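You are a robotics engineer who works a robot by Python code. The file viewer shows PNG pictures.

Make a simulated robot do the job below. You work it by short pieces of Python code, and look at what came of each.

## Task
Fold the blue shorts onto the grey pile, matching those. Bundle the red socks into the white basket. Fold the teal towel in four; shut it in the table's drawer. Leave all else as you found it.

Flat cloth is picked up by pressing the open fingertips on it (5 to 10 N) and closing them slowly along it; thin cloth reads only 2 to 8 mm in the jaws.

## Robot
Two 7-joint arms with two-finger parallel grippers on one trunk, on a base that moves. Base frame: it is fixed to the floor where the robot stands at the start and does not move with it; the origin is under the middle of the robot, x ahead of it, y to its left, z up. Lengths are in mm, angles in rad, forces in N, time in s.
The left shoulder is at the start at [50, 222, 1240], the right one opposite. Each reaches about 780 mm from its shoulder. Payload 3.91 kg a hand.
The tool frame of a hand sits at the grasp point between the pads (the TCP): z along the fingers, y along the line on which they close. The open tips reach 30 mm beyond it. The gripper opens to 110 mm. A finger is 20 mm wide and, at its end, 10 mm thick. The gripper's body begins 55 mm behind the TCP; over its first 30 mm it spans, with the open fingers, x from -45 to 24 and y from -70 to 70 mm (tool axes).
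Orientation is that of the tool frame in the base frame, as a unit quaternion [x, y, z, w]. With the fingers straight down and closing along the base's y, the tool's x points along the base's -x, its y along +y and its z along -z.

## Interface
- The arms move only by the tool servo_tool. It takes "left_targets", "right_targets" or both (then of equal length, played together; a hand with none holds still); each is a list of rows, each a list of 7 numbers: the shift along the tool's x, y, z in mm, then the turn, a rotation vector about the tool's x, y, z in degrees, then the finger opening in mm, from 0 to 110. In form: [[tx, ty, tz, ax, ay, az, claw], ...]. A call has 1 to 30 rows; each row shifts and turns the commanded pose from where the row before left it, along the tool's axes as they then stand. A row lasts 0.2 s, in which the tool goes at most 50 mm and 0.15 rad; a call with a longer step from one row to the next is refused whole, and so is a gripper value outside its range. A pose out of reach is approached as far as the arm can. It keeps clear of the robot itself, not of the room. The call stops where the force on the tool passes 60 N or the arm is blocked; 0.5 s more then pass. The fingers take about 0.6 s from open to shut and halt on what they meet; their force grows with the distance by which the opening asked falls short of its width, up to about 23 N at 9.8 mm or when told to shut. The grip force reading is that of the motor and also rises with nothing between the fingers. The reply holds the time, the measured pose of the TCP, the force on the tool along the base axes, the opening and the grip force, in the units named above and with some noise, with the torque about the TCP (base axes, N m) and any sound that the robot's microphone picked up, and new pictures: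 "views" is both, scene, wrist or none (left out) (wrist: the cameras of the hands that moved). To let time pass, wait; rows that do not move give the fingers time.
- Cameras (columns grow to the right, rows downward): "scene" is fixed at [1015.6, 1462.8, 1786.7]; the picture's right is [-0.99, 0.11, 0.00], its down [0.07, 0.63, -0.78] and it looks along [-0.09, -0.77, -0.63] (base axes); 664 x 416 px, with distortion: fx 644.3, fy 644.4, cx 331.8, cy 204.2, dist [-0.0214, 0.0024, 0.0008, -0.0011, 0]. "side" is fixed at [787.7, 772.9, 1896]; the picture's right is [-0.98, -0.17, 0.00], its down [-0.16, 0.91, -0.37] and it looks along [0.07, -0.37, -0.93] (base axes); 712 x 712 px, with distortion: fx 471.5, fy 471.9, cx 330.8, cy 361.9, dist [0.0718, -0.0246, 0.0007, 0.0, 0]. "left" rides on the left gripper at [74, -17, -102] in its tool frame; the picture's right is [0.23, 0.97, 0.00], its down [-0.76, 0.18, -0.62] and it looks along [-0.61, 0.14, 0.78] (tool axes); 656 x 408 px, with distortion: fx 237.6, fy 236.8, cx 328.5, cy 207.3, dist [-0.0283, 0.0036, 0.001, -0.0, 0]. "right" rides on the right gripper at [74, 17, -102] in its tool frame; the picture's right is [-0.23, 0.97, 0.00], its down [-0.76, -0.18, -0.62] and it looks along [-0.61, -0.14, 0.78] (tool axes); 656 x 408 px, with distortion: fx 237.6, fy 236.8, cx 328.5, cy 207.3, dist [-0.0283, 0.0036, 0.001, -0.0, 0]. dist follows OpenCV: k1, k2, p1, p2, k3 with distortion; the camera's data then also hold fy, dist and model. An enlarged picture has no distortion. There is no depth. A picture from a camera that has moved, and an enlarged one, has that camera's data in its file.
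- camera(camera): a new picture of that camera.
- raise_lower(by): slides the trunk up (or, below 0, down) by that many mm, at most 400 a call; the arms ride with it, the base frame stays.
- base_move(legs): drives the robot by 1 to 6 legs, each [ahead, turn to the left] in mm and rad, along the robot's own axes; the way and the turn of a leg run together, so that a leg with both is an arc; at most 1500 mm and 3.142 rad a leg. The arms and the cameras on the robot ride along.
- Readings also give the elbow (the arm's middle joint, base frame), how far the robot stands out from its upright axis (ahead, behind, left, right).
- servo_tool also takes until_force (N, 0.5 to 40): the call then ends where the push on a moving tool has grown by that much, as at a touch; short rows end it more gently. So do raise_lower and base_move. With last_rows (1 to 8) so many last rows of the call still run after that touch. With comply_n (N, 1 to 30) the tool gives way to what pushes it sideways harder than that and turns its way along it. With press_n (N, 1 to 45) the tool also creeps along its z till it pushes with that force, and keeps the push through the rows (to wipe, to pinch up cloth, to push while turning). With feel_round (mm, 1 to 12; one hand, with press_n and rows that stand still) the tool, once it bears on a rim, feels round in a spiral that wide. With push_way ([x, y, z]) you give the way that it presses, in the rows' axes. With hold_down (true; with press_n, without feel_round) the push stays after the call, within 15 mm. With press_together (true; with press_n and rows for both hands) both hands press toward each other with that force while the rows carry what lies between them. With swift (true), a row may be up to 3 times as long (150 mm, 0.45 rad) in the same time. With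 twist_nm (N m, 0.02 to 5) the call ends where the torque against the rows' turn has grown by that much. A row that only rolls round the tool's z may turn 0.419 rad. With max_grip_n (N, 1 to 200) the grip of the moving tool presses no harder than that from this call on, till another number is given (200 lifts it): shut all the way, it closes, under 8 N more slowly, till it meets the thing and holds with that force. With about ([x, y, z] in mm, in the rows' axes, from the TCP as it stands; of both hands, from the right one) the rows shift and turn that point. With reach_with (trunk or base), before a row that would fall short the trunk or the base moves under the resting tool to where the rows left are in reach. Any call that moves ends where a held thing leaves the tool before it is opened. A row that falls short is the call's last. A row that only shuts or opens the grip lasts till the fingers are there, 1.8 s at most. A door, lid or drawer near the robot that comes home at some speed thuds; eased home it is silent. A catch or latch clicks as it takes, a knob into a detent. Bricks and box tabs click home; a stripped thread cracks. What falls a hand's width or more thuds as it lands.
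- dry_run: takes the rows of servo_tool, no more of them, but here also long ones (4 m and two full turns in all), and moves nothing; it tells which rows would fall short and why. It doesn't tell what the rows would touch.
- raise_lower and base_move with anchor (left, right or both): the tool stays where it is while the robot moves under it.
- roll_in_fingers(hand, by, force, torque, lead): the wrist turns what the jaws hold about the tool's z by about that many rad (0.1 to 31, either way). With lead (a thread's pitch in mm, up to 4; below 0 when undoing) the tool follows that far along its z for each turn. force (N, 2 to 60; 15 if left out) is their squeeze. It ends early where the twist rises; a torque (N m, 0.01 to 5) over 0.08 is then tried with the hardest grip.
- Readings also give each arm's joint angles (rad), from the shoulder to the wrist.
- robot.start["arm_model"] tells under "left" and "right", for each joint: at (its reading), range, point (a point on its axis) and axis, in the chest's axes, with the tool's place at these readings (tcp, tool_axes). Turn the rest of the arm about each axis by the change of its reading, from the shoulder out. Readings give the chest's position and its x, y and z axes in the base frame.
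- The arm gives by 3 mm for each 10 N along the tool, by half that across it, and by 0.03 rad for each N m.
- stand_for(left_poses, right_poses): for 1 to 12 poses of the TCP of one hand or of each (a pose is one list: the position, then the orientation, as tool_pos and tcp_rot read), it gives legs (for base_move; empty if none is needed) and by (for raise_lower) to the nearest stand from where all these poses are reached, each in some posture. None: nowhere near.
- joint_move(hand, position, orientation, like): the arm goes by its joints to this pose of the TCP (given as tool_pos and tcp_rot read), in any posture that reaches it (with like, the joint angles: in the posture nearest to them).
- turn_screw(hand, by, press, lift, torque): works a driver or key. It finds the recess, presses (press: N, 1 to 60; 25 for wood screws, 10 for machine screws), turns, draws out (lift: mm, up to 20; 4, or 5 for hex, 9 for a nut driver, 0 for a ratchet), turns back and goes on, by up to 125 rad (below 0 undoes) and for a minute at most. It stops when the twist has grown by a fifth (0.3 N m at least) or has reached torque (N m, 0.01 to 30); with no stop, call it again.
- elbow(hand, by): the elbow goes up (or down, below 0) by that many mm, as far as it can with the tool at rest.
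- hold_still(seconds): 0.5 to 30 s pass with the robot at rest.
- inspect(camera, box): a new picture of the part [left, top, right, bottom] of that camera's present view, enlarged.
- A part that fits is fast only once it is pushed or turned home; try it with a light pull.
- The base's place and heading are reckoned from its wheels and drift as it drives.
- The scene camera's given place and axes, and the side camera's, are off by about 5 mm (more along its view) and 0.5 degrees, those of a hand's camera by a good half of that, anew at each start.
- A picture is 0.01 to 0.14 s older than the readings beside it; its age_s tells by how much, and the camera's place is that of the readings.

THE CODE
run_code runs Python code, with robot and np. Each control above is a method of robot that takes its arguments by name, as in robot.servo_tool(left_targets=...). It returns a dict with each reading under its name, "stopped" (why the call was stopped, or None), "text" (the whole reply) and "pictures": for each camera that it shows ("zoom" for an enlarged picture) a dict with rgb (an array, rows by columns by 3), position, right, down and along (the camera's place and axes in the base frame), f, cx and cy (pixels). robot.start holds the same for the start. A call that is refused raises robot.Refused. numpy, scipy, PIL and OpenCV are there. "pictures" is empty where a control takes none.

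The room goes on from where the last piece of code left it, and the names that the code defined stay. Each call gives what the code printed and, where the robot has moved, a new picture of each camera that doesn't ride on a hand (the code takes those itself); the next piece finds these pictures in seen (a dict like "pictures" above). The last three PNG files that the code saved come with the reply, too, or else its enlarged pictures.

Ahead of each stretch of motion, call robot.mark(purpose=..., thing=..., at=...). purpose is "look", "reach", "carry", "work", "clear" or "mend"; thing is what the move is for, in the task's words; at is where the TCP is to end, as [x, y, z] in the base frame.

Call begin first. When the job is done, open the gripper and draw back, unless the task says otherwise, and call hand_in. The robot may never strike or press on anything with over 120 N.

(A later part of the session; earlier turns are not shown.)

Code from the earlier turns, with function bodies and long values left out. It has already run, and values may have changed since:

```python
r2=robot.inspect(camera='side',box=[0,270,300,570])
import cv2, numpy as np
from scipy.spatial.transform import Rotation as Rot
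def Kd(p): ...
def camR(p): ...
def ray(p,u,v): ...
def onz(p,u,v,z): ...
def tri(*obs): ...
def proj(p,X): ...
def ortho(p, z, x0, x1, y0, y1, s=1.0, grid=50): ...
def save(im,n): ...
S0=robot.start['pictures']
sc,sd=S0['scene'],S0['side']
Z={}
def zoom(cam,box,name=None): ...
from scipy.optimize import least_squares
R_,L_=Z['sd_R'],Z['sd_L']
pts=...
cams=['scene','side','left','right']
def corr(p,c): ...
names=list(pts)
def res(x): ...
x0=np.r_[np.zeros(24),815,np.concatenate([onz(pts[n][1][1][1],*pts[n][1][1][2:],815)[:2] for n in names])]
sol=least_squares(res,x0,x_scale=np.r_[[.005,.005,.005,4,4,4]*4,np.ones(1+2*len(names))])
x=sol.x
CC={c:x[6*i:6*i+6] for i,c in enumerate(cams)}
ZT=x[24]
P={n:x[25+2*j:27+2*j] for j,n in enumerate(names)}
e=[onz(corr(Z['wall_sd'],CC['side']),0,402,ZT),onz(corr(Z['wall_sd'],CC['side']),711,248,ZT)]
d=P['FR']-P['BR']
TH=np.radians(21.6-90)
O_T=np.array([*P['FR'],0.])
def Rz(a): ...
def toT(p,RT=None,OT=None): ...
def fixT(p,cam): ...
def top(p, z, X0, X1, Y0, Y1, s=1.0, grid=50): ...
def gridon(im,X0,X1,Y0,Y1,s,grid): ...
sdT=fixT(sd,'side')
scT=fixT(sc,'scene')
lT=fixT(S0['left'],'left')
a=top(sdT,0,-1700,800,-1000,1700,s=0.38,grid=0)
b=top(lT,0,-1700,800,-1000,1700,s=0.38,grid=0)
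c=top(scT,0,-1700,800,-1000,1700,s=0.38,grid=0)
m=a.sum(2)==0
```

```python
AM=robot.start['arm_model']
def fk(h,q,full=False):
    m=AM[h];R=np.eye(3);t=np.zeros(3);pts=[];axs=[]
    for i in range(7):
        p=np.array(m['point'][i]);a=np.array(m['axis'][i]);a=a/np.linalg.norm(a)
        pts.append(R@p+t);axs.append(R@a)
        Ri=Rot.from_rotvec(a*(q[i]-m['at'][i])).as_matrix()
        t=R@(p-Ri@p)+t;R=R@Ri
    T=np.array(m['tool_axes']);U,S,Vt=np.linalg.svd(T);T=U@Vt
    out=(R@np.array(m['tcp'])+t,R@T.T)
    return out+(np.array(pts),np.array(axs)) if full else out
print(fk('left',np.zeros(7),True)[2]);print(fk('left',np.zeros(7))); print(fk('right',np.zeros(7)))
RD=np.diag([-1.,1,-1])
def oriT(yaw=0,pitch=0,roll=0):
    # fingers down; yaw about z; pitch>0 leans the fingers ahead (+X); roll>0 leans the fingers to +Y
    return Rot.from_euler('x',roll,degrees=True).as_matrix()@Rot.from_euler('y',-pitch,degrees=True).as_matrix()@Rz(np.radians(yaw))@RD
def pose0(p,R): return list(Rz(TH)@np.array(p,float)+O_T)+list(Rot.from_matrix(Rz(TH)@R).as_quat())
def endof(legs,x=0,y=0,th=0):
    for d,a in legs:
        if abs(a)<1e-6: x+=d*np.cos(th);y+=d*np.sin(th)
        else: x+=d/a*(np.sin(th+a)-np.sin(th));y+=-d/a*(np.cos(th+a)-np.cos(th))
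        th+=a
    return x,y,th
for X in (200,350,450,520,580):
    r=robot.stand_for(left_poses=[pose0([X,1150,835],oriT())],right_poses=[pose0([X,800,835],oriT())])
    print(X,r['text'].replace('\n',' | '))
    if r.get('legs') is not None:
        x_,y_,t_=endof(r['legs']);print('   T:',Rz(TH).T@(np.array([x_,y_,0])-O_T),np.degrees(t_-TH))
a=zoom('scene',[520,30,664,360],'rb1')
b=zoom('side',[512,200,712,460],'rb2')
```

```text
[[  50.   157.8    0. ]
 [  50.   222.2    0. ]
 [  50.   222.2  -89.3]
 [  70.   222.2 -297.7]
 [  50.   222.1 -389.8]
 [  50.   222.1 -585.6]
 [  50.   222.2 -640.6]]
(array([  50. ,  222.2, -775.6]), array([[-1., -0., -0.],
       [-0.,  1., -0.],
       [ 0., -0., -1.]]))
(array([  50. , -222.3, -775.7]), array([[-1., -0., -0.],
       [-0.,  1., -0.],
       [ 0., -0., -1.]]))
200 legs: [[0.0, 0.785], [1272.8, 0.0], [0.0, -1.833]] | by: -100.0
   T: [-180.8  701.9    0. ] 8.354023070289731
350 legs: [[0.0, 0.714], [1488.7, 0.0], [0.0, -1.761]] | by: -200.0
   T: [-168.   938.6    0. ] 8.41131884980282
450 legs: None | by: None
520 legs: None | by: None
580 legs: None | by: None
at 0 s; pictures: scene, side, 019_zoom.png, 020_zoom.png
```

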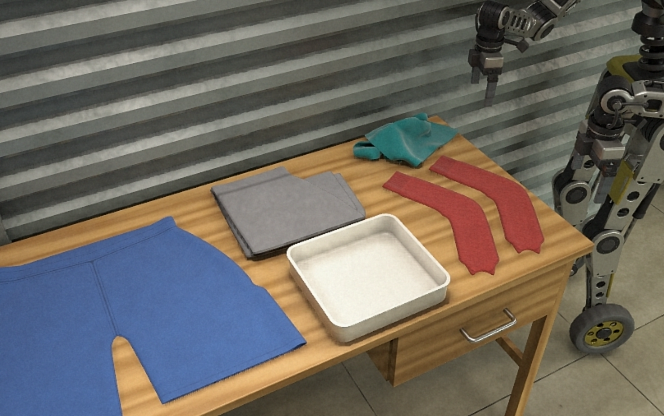

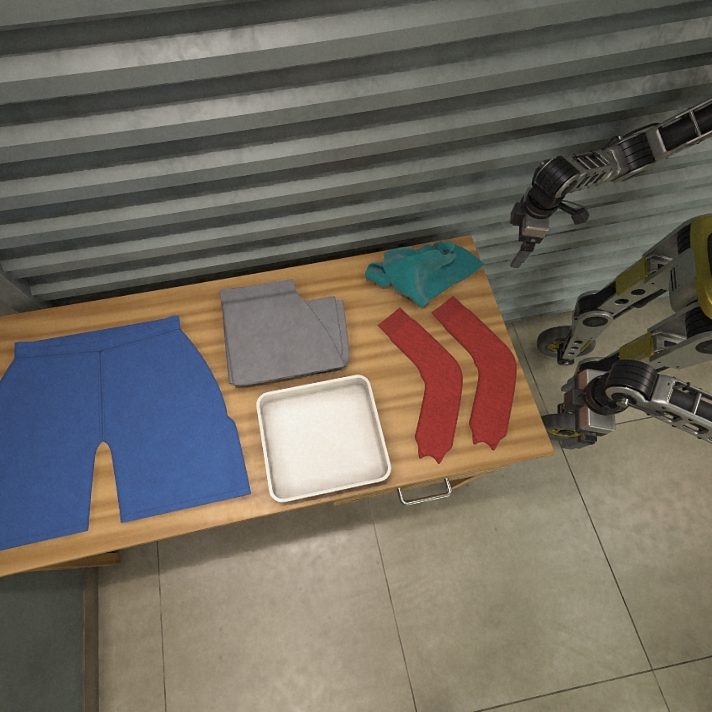

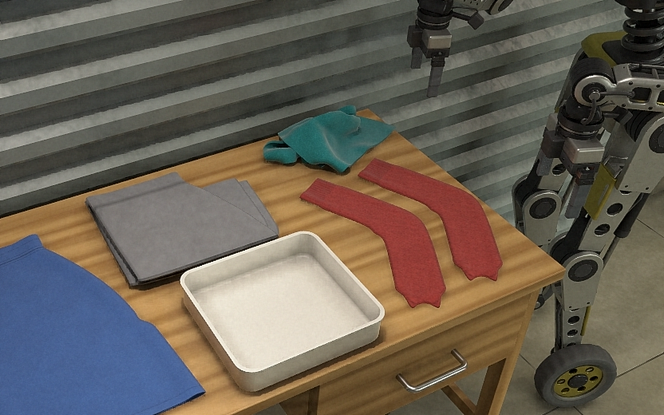

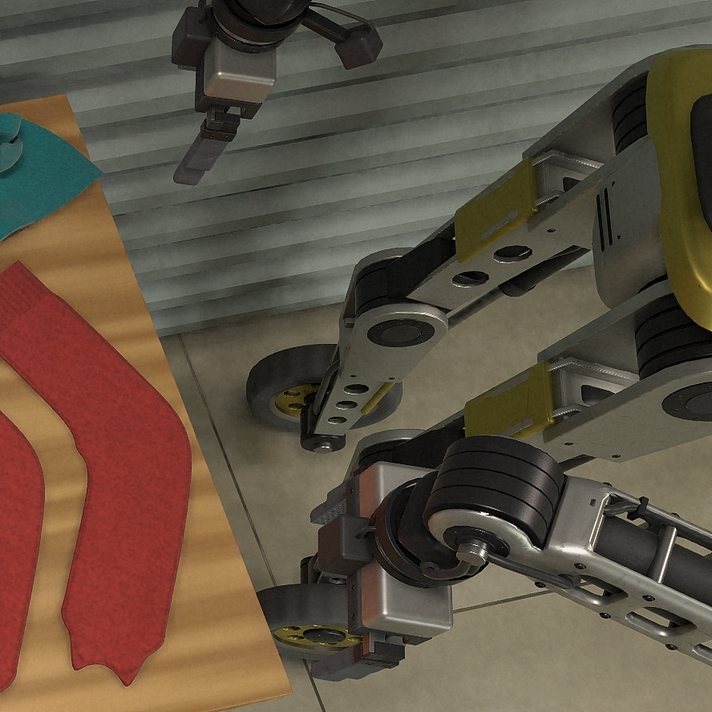

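```python
def sf(L=None,R=None,tag=''):
    kw={}
    if L: kw['left_poses']=[pose0(*a) for a in L]
    if R: kw['right_poses']=[pose0(*a) for a in R]
    r=robot.stand_for(**kw)
    if r.get('legs') is not None:
        x_,y_,t_=endof(r['legs']);print(tag,'T:',(Rz(TH).T@(np.array([x_,y_,0])-O_T))[:2],round(np.degrees(t_-TH),1),'by',r['by'])
    else: print(tag,None)
for X in (370,390,410,430):
    sf([([X,1150,835],oriT())],[([X,800,835],oriT())],X)
for X in (450,480,500,520,540,560):
    sf([([X,1150,835],oriT(0,35))],[([X,800,835],oriT(0,35))],('tilt',X))
for X in (450,480,500,520,540,560):
    sf(None,[([X,900,835],oriT(0,0))],('one',X))
p1,p2=corr(Z['rb1'],CC['scene']),corr(Z['rb2'],CC['side'])
print('R knee inner hub',tri((p1,542,209),(p2,405,333)))
print('L wheel hub',tri((p1,577,382),(p2,325,636)))
print('L hip',tri((p1,638,143),(p2,700,402)))
```

```text
370 T: [-140.1 1008.4] 8.4 by -100.0
390 T: [-140.1 1008.4] 8.4 by -100.0
410 T: [-140.1 1008.4] 8.4 by -300.0
430 None
('tilt', 450) T: [-168.   938.6] 8.4 by -200.0
('tilt', 480) T: [-140.1 1008.4] 8.4 by -200.0
('tilt', 500) T: [-140.1 1008.4] 8.4 by -200.0
('tilt', 520) T: [-140.1 1008.4] 8.4 by -200.0
('tilt', 540) None
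('tilt', 560) None
('one', 450) T: [-222.8  799.3] 68.4 by -200.0
('one', 480) T: [-196.6  868.5] 83.4 by -100.0
('one', 500) T: [-196.6  868.5] 83.4 by -200.0
('one', 520) T: [-196.6  868.5] 83.4 by -200.0
('one', 540) T: [-196.6  868.5] 83.4 by -200.0
('one', 560) T: [-196.6  868.5] 83.4 by -200.0
R knee inner hub (array([ 42.4, -82.2, 475.6]), [4.2, 4.2])
L wheel hub (array([-31.8, 193.3, 100.5]), [2.2, 2.2])
L hip (array([ 16.5, 171.9, 858.4]), [22.6, 22.6])
at 0 s; pictures: scene, side
```

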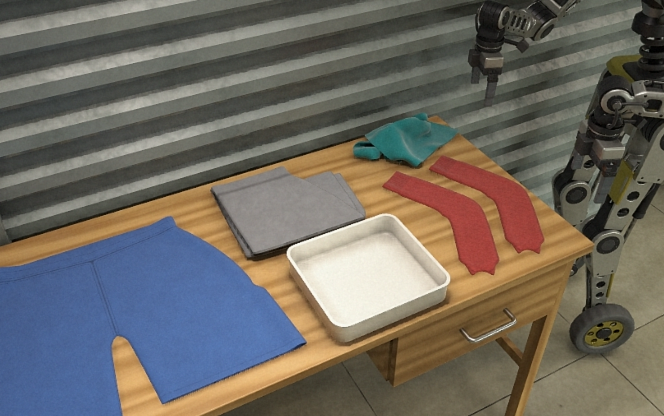

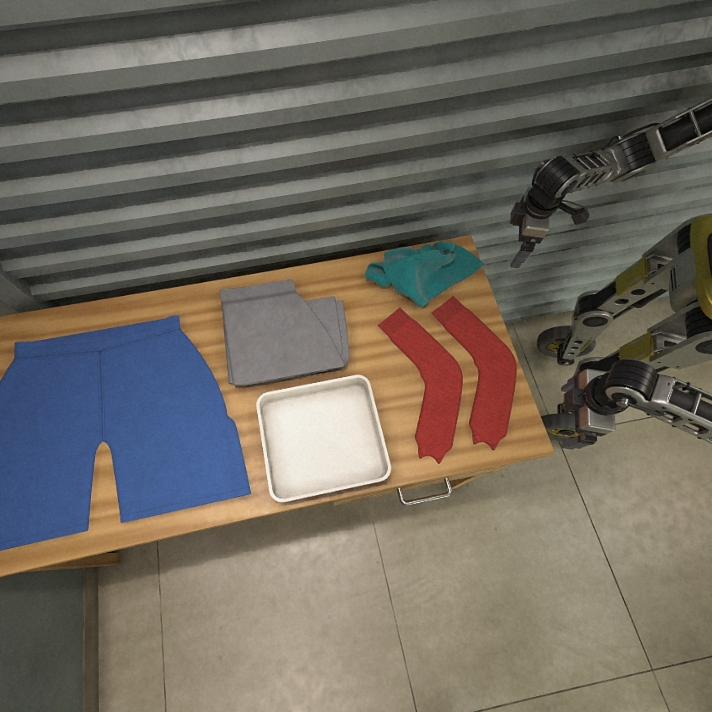

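```python
import time
ST=dict(robot.start)
def upd(r):
    for k,v in r.items():
        if k not in('pictures','text','stopped'): ST[k]=v
    return r
def cur(h): return np.array(ST[h+'_tool_pos'],float),Rot.from_quat(ST[h+'_tcp_rot']).as_matrix()
def rows_from(p0,R0,poses):
    out=[];p,R=p0,R0
    for q,Q,g in poses:
        out.append([*map(float,R.T@(np.array(q)-p)),*map(float,np.degrees(Rot.from_matrix(R.T@Q).as_rotvec())),float(g)]);p,R=np.array(q,float),Q
    return out
t0=time.time()
r=robot.dry_run(left_targets=rows_from(*cur('left'),[([400,150,970],oriT(),110),([300,-100,950],oriT(),110),([250,-150,950],oriT(),110),([220,-200,950],oriT(),110)]),
 right_targets=rows_from(*cur('right'),[([450,-250,960],oriT(),110),([600,-300,960],oriT(0,20),110),([640,-300,960],oriT(0,30),110),([640,-300,960],oriT(0,30),110)]))
print(time.time()-t0);print(r)
a=zoom('side',[358,218,482,342],'tw_sd')
b=zoom('scene',[345,100,465,175],'tw_sc')
c=zoom('right',[250,130,470,260],'tw_r')
```

```text
0.36757898330688477
{'stopped': None, 'text': "left hand would fall short: row 4 (row 4: the arm would meet the robot's body; short by 16.0 mm and 0.0 rad; no clear posture reaches the last pose from here; with reach_with the robot looks for a place from which the rows are in reach)", 'left hand would fall short': "row 4 (row 4: the arm would meet the robot's body; short by 16.0 mm and 0.0 rad; no clear posture reaches the last pose from here; with reach_with the robot looks for a place from which the rows are in reach)", 'pictures': {}}
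at 0 s; pictures: scene, side, 040_zoom.png, 041_zoom.png, 042_zoom.png
```

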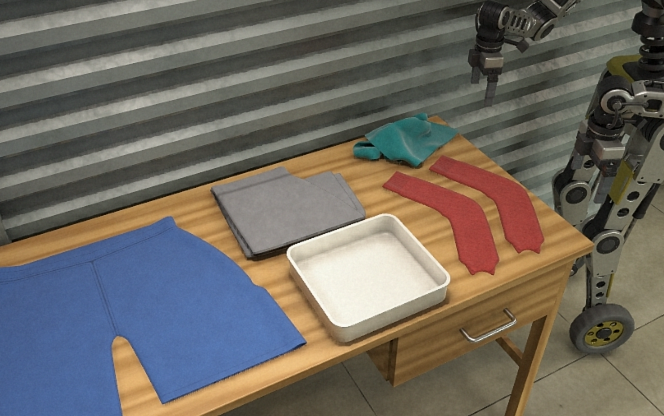

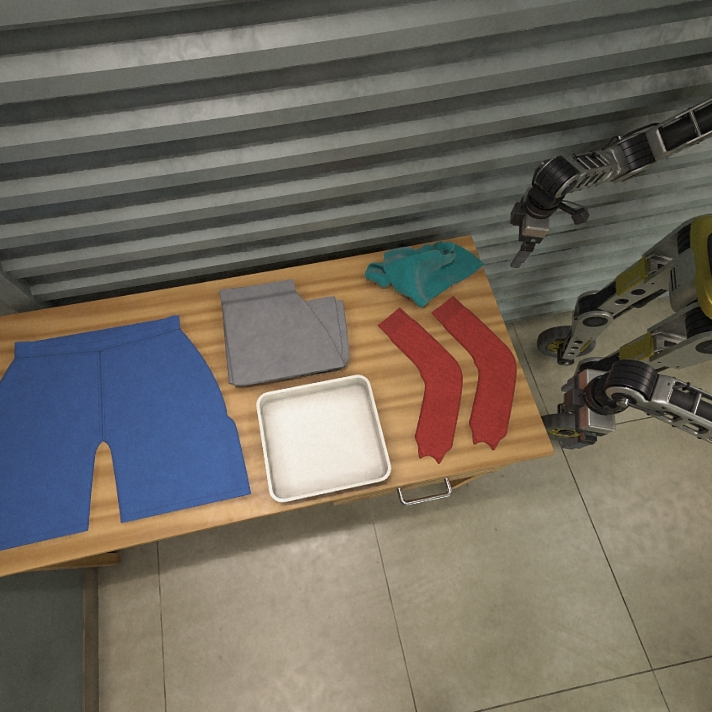

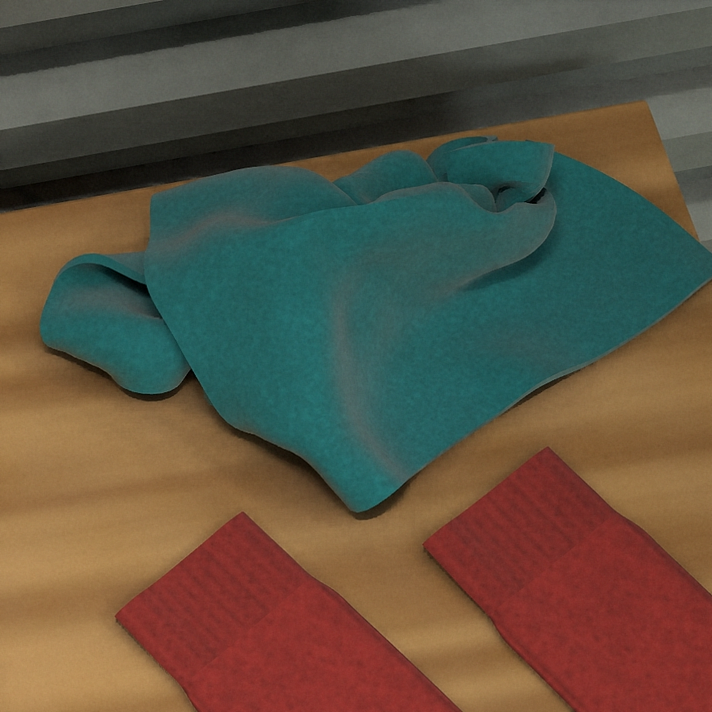

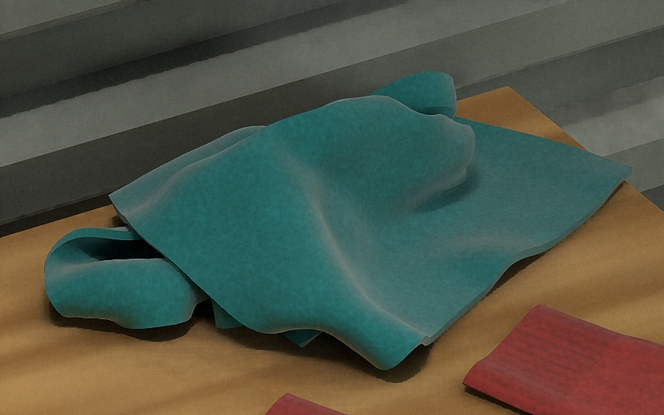

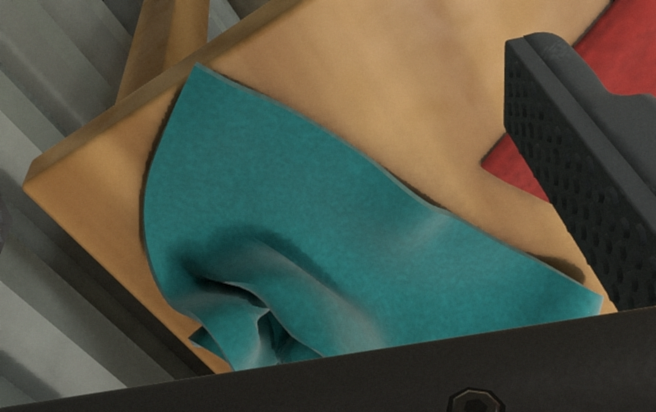

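```python
def oriD(direction,tilt,yaw=0):
    # hand leaning by tilt toward the compass direction (deg from +X), closing across that direction; then rolled by yaw about its own axis
    return Rz(np.radians(direction))@Rot.from_euler('y',-tilt,degrees=True).as_matrix()@Rz(np.radians(yaw))@RD
def sf2(L=None,R=None):
    kw={}
    if L: kw['left_poses']=[pose0(*a) for a in L]
    if R: kw['right_poses']=[pose0(*a) for a in R]
    r=robot.stand_for(**kw)
    if r.get('legs') is None: return None
    x_,y_,t_=endof(r['legs']);p=(Rz(TH).T@(np.array([x_,y_,0])-O_T))[:2]
    return (round(p[0]),round(p[1]),round(np.degrees(t_-TH)),r['by'])
t0=time.time()
for Xw,Yw,Xh,Yh in [(485,1190,75,1305),(520,1190,75,1305),(560,1100,75,1250),(560,1000,150,1200),(560,950,250,1200),(540,900,300,1200),(520,900,330,1200),(560,850,250,1100),(590,900,150,1100),(485,830,75,715)]:
    print((Xw,Yw,Xh,Yh),sf2([([Xh,Yh,835],oriD(40,0))],[([Xw,Yw,835],oriD(40,0))]),round(time.time()-t0))
```

```text
(485, 1190, 75, 1305) (-210, 1036, 68, -400.0) 0
(520, 1190, 75, 1305) None 0
(560, 1100, 75, 1250) None 0
(560, 1000, 150, 1200) None 0
(560, 950, 250, 1200) None 1
(540, 900, 300, 1200) None 1
(520, 900, 330, 1200) None 1
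(560, 850, 250, 1100) None 1
(590, 900, 150, 1100) None 1
(485, 830, 75, 715) None 1
at 0 s; pictures: scene, side
```

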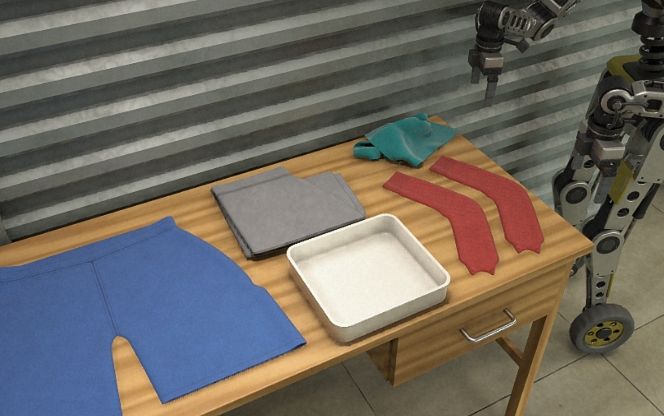

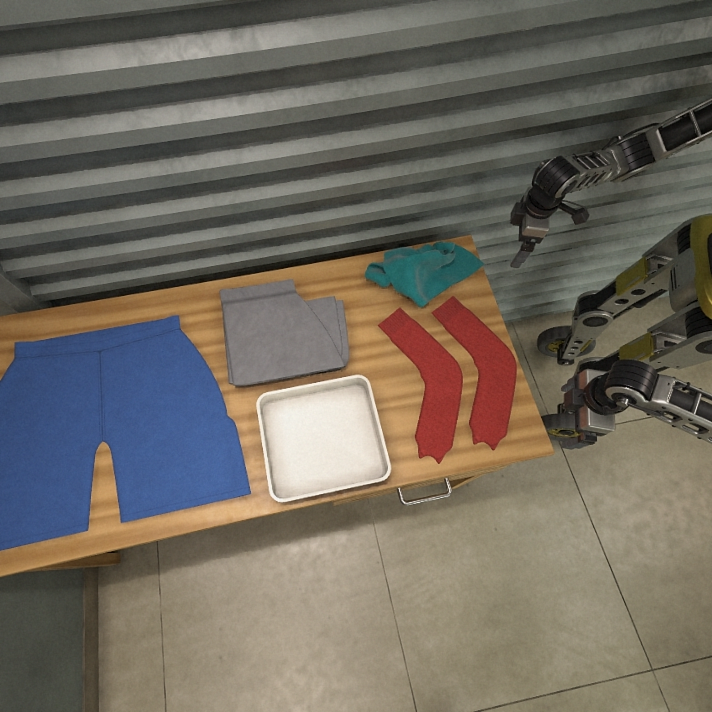

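```python
print(ST['time'],ZT)
def rel(S,p,R,dz=0):
    # table-frame pose -> pose for a robot at stand S=(x,y,heading deg), mapped onto where the robot stands now
    x,y,th=ST['robot x, y, heading'];Q=Rz(np.radians(S[2])).T
    return Rz(th)@(Q@(np.array(p,float)-[S[0],S[1],0]))+[x,y,dz],Rz(th)@Q@R
def dry(Lp,Rp):
    kw={}
    if Lp: kw['left_targets']=rows_from(*cur('left'),[(p,R,60) for p,R in Lp])
    if Rp: kw['right_targets']=rows_from(*cur('right'),[(p,R,60) for p,R in Rp])
    return robot.dry_run(**kw)['text']
def short(t):
    import re
    return re.sub(r'; with reach_with[^)]*','',t).replace('\n',' || ')[:420]
def foldtest(S1,S2,dz,tl,tr,tle,tre):
    z=ZT+30
    Lr=(np.array([430,60,1020.]),oriD(0,20));Rr=(np.array([480,-260,1020.]),oriD(0,20))
    Sm=tuple((np.array(S1)+np.array(S2))/2)
    La=oriD(90,10,0);Ra=oriD(35,50)
    L=[Lr,rel(S1,[85,1305,z+80],oriD(90,tl),dz),rel(S1,[85,1305,z],oriD(90,tl),dz),rel(S1,[85,1100,z+190],La,dz),rel(Sm,[85,1100,z+190],La,dz),rel(S2,[85,1100,z+190],La,dz),rel(S2,[85,900,z+170],oriD(90,-tle/2),dz),rel(S2,[85,720,z+5],oriD(90,-tle),dz)]
    R=[Rr,rel(S1,[490,1190,z+80],oriD(46,tr+5),dz),rel(S1,[490,1190,z],oriD(46,tr),dz),rel(S1,[490,1020,z+150],Ra,dz),rel(Sm,[490,1020,z+150],Ra,dz),rel(S2,[490,1020,z+150],Ra,dz),rel(S2,[490,930,z+100],oriD(35,40),dz),rel(S2,[490,830,z+5],oriD(30,tre),dz)]
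    print(S1,S2,dz,tl,tr,tle,tre,'->',short(dry(L,R)))
foldtest((-205,750,66),(-205,750,30),150,25,35,20,25)
foldtest((-205,750,66),(-205,750,30),150,25,35,0,25)
foldtest((-205,780,64),(-205,780,28),150,20,32,25,25)
foldtest((-205,720,68),(-205,720,36),150,35,38,0,25)
foldtest((-205,750,66),(-205,750,30),100,25,35,20,25)
```

```text
0.0 801.9507315329147
(-205, 750, 66) (-205, 750, 30) 150 25 35 20 25 -> every row is in reach
(-205, 750, 66) (-205, 750, 30) 150 25 35 0 25 -> every row is in reach
(-205, 780, 64) (-205, 780, 28) 150 20 32 25 25 -> every row is in reach
(-205, 720, 68) (-205, 720, 36) 150 35 38 0 25 -> left hand would fall short: row 2, 3 (row 2: joint 2 at its end (1 is at the shoulder); short by 6.0 mm and 0.017 rad; the last pose is in reach with the trunk moved by -200.0 mm)
(-205, 750, 66) (-205, 750, 30) 100 25 35 20 25 -> left hand would fall short: row 3 (row 3: joint 2 at its end (1 is at the shoulder); short by 49.0 mm and 0.0 rad; the last pose is in reach with the trunk moved by -250.0 mm)
at 0 s; pictures: scene, side
```

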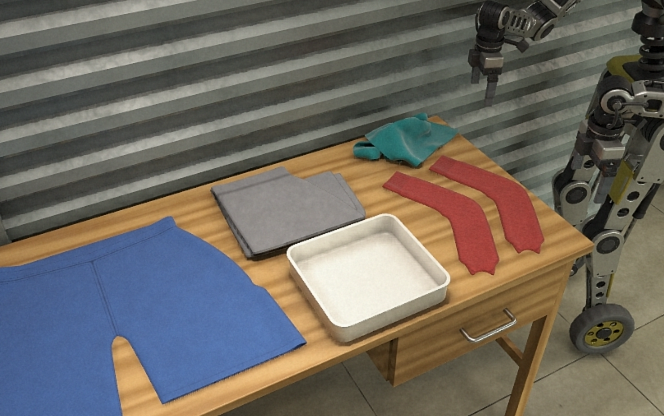

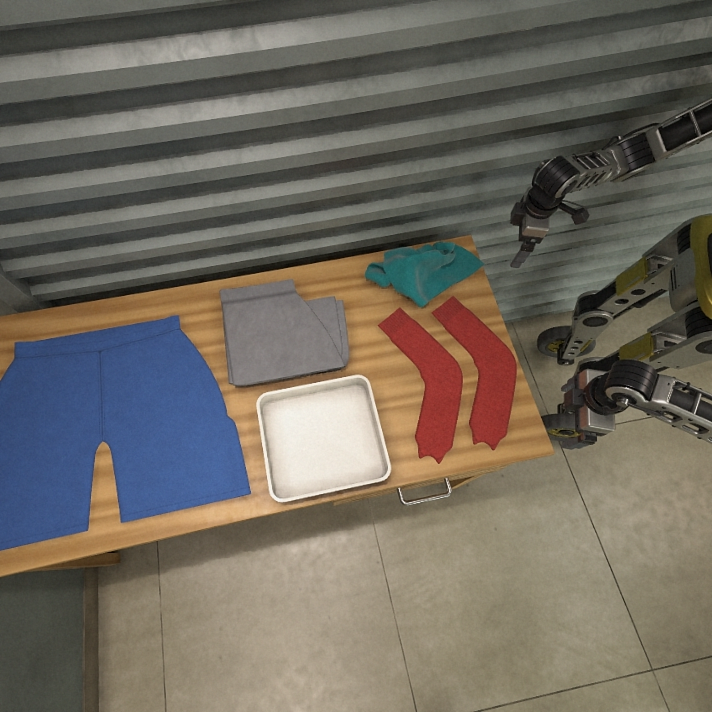

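```python
from scipy.interpolate import PchipInterpolator, CubicSpline
from scipy.spatial.transform import Slerp
FR_={'R':Rz(TH),'O':O_T.copy()}   # reckoned frame = R @ table + O
def t2b(p,R=None):
    q=FR_['R']@np.array(p,float)+FR_['O'];return q if R is None else (q,FR_['R']@R)
def b2t(p,R=None):
    q=FR_['R'].T@(np.array(p,float)-FR_['O']);return q if R is None else (q,FR_['R'].T@R)
def curT(h): return b2t(*cur(h))
def standT():
    x,y,th=ST['robot x, y, heading'];p,R=b2t([x,y,0],Rz(th));return p[0],p[1],np.degrees(np.arctan2(R[1,0],R[0,0]))
GRIP={'left':110.,'right':110.}
def dense(start,wps,n=40):
    P_=np.array([start[0]]+[w[0] for w in wps],float);Rs=Rot.from_matrix([start[1]]+[w[1] for w in wps]);G=[start[2]]+[w[2] for w in wps]
    return P_,Rs,np.array(G,float)
def plan(W,step=40,rot=0.125,ease=True,start=None):
    # W: {hand:[(p,R,g),...]} in the table frame, same count per hand -> rows
    D={h:dense((*(start[h] if start else curT(h)),GRIP[h]),w) for h,w in W.items()}
    seg=np.max([np.maximum(np.linalg.norm(np.diff(P_,axis=0),axis=1)/step,(Rs[:-1].inv()*Rs[1:]).magnitude()/rot) for P_,Rs,G in D.values()],axis=0)
    k=np.r_[0,np.cumsum(np.maximum(seg,0.3))];u=np.linspace(0,k[-1],600)
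    F={h:(PchipInterpolator(k,P_),Slerp(k,Rs),G) for h,(P_,Rs,G) in D.items()}
    c=np.max([np.maximum(np.linalg.norm(np.diff(f(u),axis=0),axis=1)/step,(s(u[:-1]).inv()*s(u[1:])).magnitude()/rot) for f,s,G in F.values()],axis=0)
    c=np.r_[0,np.cumsum(np.maximum(c,1e-6))];n=max(1,int(np.ceil(c[-1]-1e-3)))
    w=np.ones(n)
    if ease and n>=3: w=np.r_[0.5,np.ones(n-1),0.5]
    uu=np.clip(np.interp(np.cumsum(w)/w.sum()*c[-1],c,u),0,k[-1])
    out={};pos={}
    for h,(f,s,G) in F.items():
        poses=list(zip(f(uu),s(uu).as_matrix(),np.interp(uu,k,G)));pos[h]=poses
        out[h]=rows_from(D[h][0][0],D[h][1][0].as_matrix(),poses)
    return out,pos
def show(r,hs=('left','right')):
    if r.get('stopped'): print('STOPPED:',r['stopped'])
    known=('time','tool_pos','tcp_rot','wrist_force','wrist_torque','opening','finger_force','joint angles','elbow','trunk travel','robot x','stands out','chest')
    for l in r['text'].split('\n'):
        if not any(k in l.split(':')[0] for k in known): print('  >',l)
    for h in hs:
        p,R=curT(h)
        print(h,'T',p,'z-ax',(R[:,2]*100).round(),'y-ax',(R[:,1]*100).round(),'open',ST[h+'_opening'],'grip',ST[h+'_finger_force'],'F',FR_['R'].T@np.array(ST[h+'_wrist_force']),'elbow',b2t(ST[h+'_elbow']),'q',np.round(ST[h+'_joint angles'],2).tolist())
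    print('t',ST['time'],'stand',np.array(standT()),'chest z',ST['chest position'][2],'out',ST['stands out'])
def check(W,**kw):
    rows,_=plan(W,**kw);n=len(next(iter(rows.values())))
    if n>30: rows,_=plan(W,step=100,rot=0.3,ease=False,start=kw.get('start'))
    return n,short(robot.dry_run(**{h+'_targets':v for h,v in rows.items()})['text'])
def go(W,step=40,rot=0.125,ease=True,force=False,quiet=False,**kw):
    n,t=check(W,step=step,rot=rot,ease=ease)
    if 'every row is in reach' not in t:
        print('DRY:',t)
        if not force: raise RuntimeError('not in reach')
    rows,_=plan(W,step,rot,ease);m=int(np.ceil(n/30));sz=int(np.ceil(n/m))
    for i in range(0,n,sz):
        r=upd(robot.servo_tool(**{h+'_targets':v[i:i+sz] for h,v in rows.items()},**kw))
        for h in rows: GRIP[h]=rows[h][min(i+sz,n)-1][6]
        if r['stopped']: break
    if not quiet or r['stopped']: show(r,list(W))
    return r
def mark(purpose,thing,p): robot.mark(purpose=purpose,thing=thing,at=[round(float(v),1) for v in t2b(p)])
def fromrobot(p,R):
    x,y,th=ST['robot x, y, heading'];return b2t(Rz(th)@np.array(p,float)+[x,y,0],Rz(th)@R)
mark('reach','blue shorts',[85,1305,ZT+30])
r=go({'left':[(*fromrobot([440,70,1060],oriD(20,30)),70)],'right':[(*fromrobot([480,-270,1060],oriD(-15,30)),70)]},step=45)
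print(ST['left_elbow'],ST['right_elbow'])
```

```text
STOPPED: stopped in row 3 (right hand): the arm was blocked (forearm on something outside); the commanded pose is now the measured one
  > left joints allow a turn about the tool's z of: [3.491, -2.793]
  > right joints allow a turn about the tool's z of: [2.094, -4.189]
  > the right forearm leant on something, up to 36 N
  > stops so far: 1
  > stopped in row 3 (right hand): the arm was blocked (forearm on something outside); the commanded pose is now the measured one
left T [ 74.9  18.6 975.5] z-ax [   0.    3. -100.] y-ax [-94.  35.   1.] open 98.6 grip 0.0 F [ 0.8  0.1 -0.2] elbow [-116.6 -202.6 1159. ] q [0.16, 1.29, -0.22, 1.94, 1.27, -1.59, 0.44]
right T [492.  -33.1 967.4] z-ax [   1.    4. -100.] y-ax [-93.  38.   0.] open 98.9 grip 0.0 F [-1.5  3.7 -0.9] elbow [ 598.3 -282.3 1045. ] q [0.8, -0.07, -0.72, 1.4, 0.48, -2.0, 0.83]
t 1.0 stand [ 326.4 -469.    68.5] chest z 1240.7 out [510.0, 290.0, 580.0, 290.0]
[83.0, 507.0, 1159.0] [272.0, -187.0, 1045.0]
at 1 s; pictures: scene, side
```

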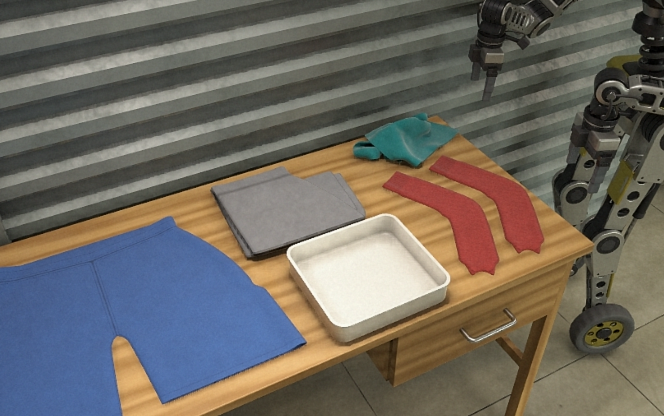

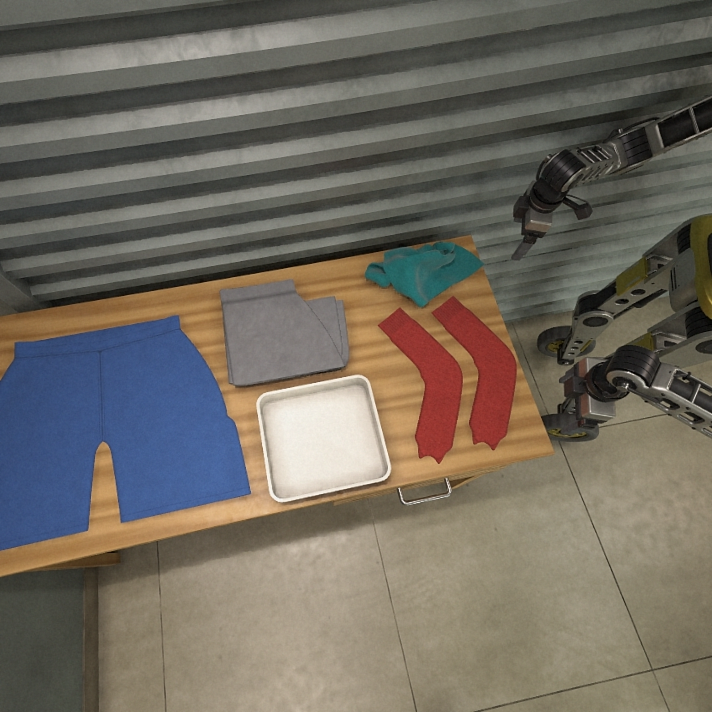

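```python
def chestT():
    Rc=np.array(ST['chest axes'],float).T
    x,y,th=ST['robot x, y, heading'];Rc=Rz(th)
    return b2t(np.array(ST['chest position'],float),Rc)
def ik(h,p,R,q0,it=25):
    lo,hi=np.array(AM[h]['range']).T;q=np.array(q0,float)
    for _ in range(it):
        t,Q,pts,axs=fk(h,q,True);e=np.r_[(p-t)/300,Rot.from_matrix(R@Q.T).as_rotvec()]
        if np.abs(e).max()<1e-3: break
        J=np.vstack([np.cross(axs,t-pts).T/300,axs.T]);w=np.ones(7)
        for _2 in range(3):
            Jw=J*w;dq=w*(Jw.T@np.linalg.solve(Jw@Jw.T+1e-3*np.eye(6),e))
            bad=((q+dq>hi)&(dq>0)|(q+dq<lo)&(dq<0))&(w>0.1)
            if not bad.any(): break
            w[bad]=0.02
        q=np.clip(q+dq*min(1,0.3/np.abs(dq).max()),lo,hi)
    return q,np.linalg.norm(p-t)
BOXES={'back wall':([640,-3000,0],[900,3000,3000]),'left wall':([-3000,1385,0],[900,1600,3000]),'pillar':([-1050,225,0],[-720,515,3000]),
       'table':([0,0,ZT-30],[615,1350,ZT]),'basket':([20,375,ZT],[280,655,ZT+72])}
def boxd(p,b): lo,hi=np.array(b[0]),np.array(b[1]);return np.linalg.norm(np.maximum(0,np.maximum(lo-p,p-hi)))
def bodypts(h,p,R,pts):
    s=-1 if h=='left' else 1;sh,el,wr=pts[1],pts[3],pts[5]
    L=[('upper',(sh+el)/2,50),('elbow',el,55),('fore',(el*2+wr)/3,48),('fore',(el+2*wr)/3,45),('wrist',wr,50),('cam',p+R@[74,17*s,-102],28),('palm',p+R@[-10,0,-100],45)]
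    for y in(-50,50): L.append(('hand',p+R@[-10,y,-72],32))
    return L
def room(W,start=None,chest=None,q0=None,verbose=True):
    rows,pos=plan(W,step=50,rot=0.15,ease=False,start=start);c,Rc=chest or chestT();worst={};B={};qs={}
    for h in('left','right'):
        q=np.array((q0 or {}).get(h,ST[h+'_joint angles']));B[h]=[]
        n=len(next(iter(pos.values())))
        for p,R,g in pos.get(h,[(*(start[h] if start and h in start else curT(h)),0)]*n):
            q,err=ik(h,Rc.T@(p-c),Rc.T@R,q);pts=fk(h,q,True)[2]@Rc.T+c;L=bodypts(h,p,R,pts);B[h].append(L)
            if h in pos:
                for nm,x,rad in L+[('tip',p+R@[0,0,30],12)]:
                    for bn,b in BOXES.items():
                        if nm=='tip' and bn=='table': continue
                        d=boxd(x,b)-rad
                        if d<worst.get((h,bn),(1e9,))[0]: worst[(h,bn)]=(round(d),nm)
        qs[h]=q
    aa=min((np.linalg.norm(a[1]-b[1])-a[2]-b[2],a[0],b[0]) for La,Lb in zip(B['left'],B['right']) for a in La for b in Lb)
    near={k:v for k,v in worst.items() if v[0]<60}
    if verbose: print('near:',near,'arm-arm',round(aa[0]),aa[1:],'elbows',[B[h][-1][1][1].round().tolist() for h in B])
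    return min([v[0] for v in worst.values()]),aa[0],qs
_go=go
def go(W,margin=8,**kw):
    d,aa,_=room(W)
    if d<margin or aa<0: raise RuntimeError('too near: %s %s'%(d,aa))
    return _go(W,**kw)
mark('reach','blue shorts',[85,1305,ZT+30])
r=go({'left':[(*fromrobot([450,215,1030],oriD(15,35)),70)]},step=45)
print(ST['left_elbow'],ST['right_elbow'],ST['right_wrist_force'])
```

```text
near: {} arm-arm 60 ('hand', 'hand') elbows [[25.0, -130.0, 1058.0], [597.0, -283.0, 1045.0]]
  > left joints allow a turn about the tool's z of: [4.712, -2.793]
  > the right forearm leant on something, up to 12 N
  > stops so far: 1
left T [ 291.4   30.1 1032.1] z-ax [  7.  57. -82.] y-ax [-99.  11.  -0.] open 69.8 grip 0.0 F [-0.7  1.1 -1.2] elbow [  27.5 -129.5 1057. ] q [0.63, 0.68, -0.68, 2.2, 0.45, -1.85, 1.09]
t 2.6 stand [ 326.4 -469.    68.5] chest z 1240.7 out [510.0, 290.0, 470.0, 290.0]
[204.0, 400.0, 1057.0] [272.0, -187.0, 1045.0] [2.6, 2.8, -1.1]
at 3 s; pictures: scene, side
```

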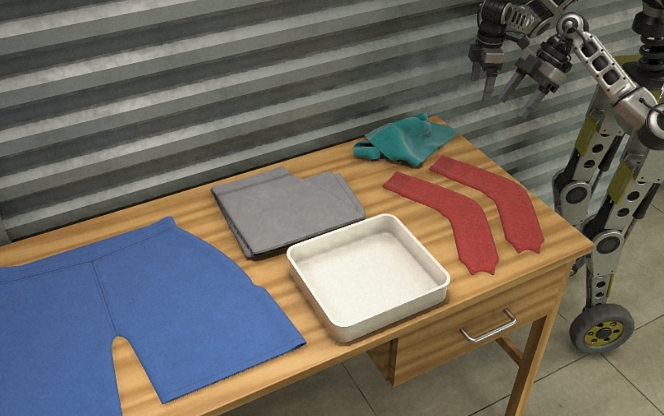

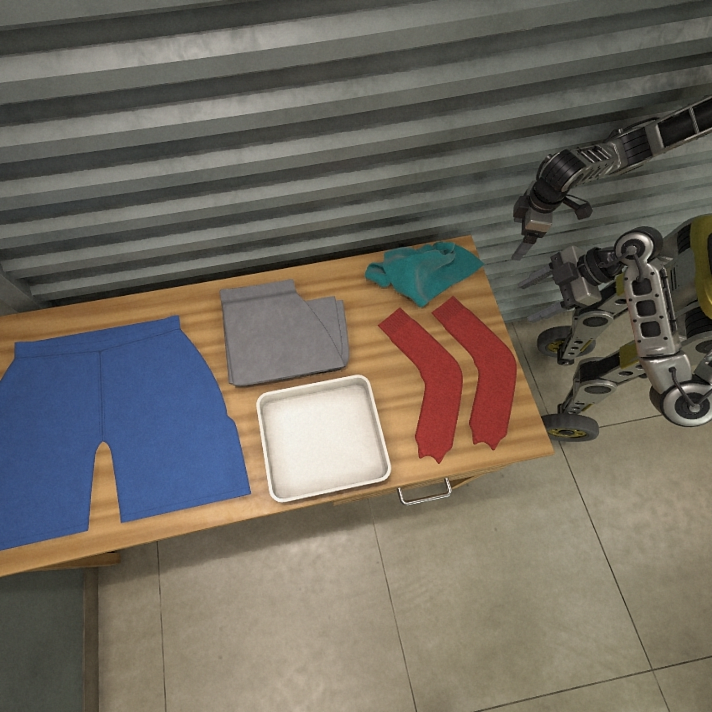

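```python
def drive(legs,**kw):
    r=upd(robot.base_move(legs=[[float(a),float(b)] for a,b in legs],**kw));show(r);return r
x,y,th=standT();Cc=np.array([60,-60.]);Rr=350
d=Cc-[x,y];L=np.sqrt(d@d-Rr**2);hd=np.arctan2(d[1],d[0])+np.arcsin(Rr/np.linalg.norm(d))
print(L,np.degrees(hd))
mark('reach','blue shorts',[85,1305,ZT+30])
r=drive([[0,hd-np.radians(th)],[L,0]])
```

```text
340.15261692636375 168.89649382354727
  > the right forearm leant on something, up to 13 N
  > stops so far: 1
left T [-489.3 -544.4 1030.6] z-ax [-57.  -6. -82.] y-ax [ 10. -99.   0.] open 69.8 grip 0.0 F [-1.8  2.2 -0.7] elbow [-276.5 -769.5 1057. ] q [0.63, 0.68, -0.68, 2.2, 0.45, -1.85, 1.09]
right T [-468.9 -334.4  966.2] z-ax [  -3.    0. -100.] y-ax [-18. -98.   0.] open 98.9 grip 0.0 F [-0.5 -2.2 -0.9] elbow [-245.2 -179.6 1044. ] q [0.8, -0.07, -0.72, 1.4, 0.48, -2.01, 0.83]
t 8.8 stand [  -8.6 -413.2  170.3] chest z 1240.8 out [510.0, 290.0, 470.0, 290.0]
at 9 s; pictures: scene, side
```

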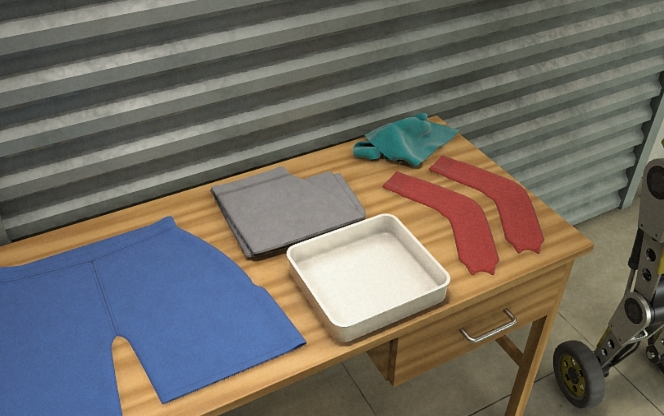

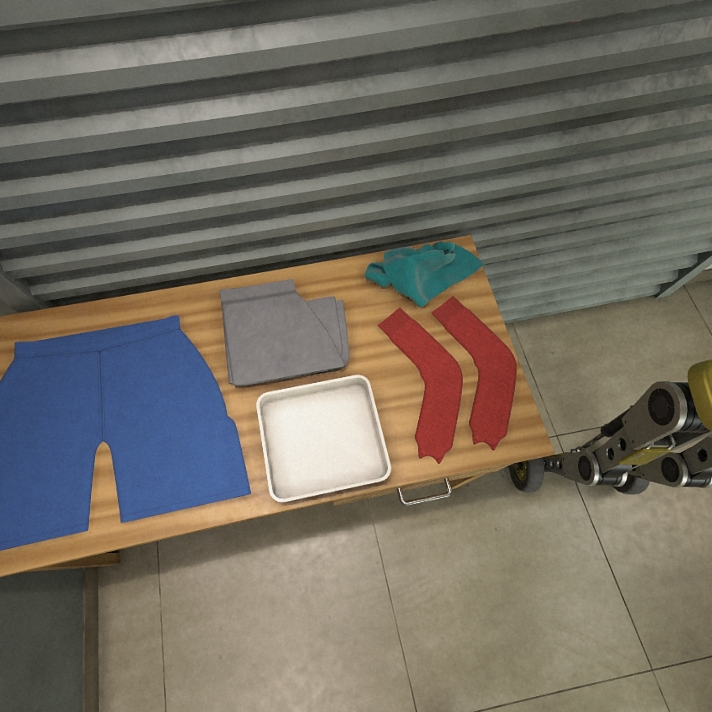

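```python
def pic(cam): return robot.camera(camera=cam)['pictures'][cam]
def handT(p): return toT(p,FR_['R'],FR_['O'])
pl,pr=pic('left'),pic('right')
save(np.vstack([pl['rgb'],pr['rgb']]),'hands')
a=top(handT(pl),0,-1700,300,-1300,900,s=0.4,grid=100);b=top(handT(pr),0,-1700,300,-1300,900,s=0.4,grid=100)
save(np.hstack([a,b]),'o2')
for yl,zl in((70,1060),(40,1040),(70,1020)):
    W={'left':[(*fromrobot([470,yl,zl],oriD(10,35)),70)],'right':[(*fromrobot([480,-270,1040],oriD(-15,35)),70)]}
    d,aa,qs=room(W);print(fk('left',qs['left'],True)[2][3],fk('right',qs['right'],True)[2][3],check(W))
```

```text
near: {} arm-arm 75 ('hand', 'hand') elbows [[-339.0, -648.0, 1068.0], [-127.0, 28.0, 1057.0]]
[ 283.8  290.3 -172.4] [ 187.8 -412.1 -184.3] (8, 'every row is in reach')
near: {} arm-arm 69 ('hand', 'hand') elbows [[-330.0, -622.0, 1055.0], [-127.0, 28.0, 1057.0]]
[ 279.5  262.7 -186.2] [ 187.8 -412.1 -184.3] (8, 'every row is in reach')
near: {} arm-arm 73 ('hand', 'hand') elbows [[-319.0, -653.0, 1044.0], [-127.0, 28.0, 1057.0]]
[ 263.1  292.  -196.7] [ 187.8 -412.1 -184.3] (8, 'every row is in reach')
at 9 s; pictures: scene, side, hands.png, o2.png
```

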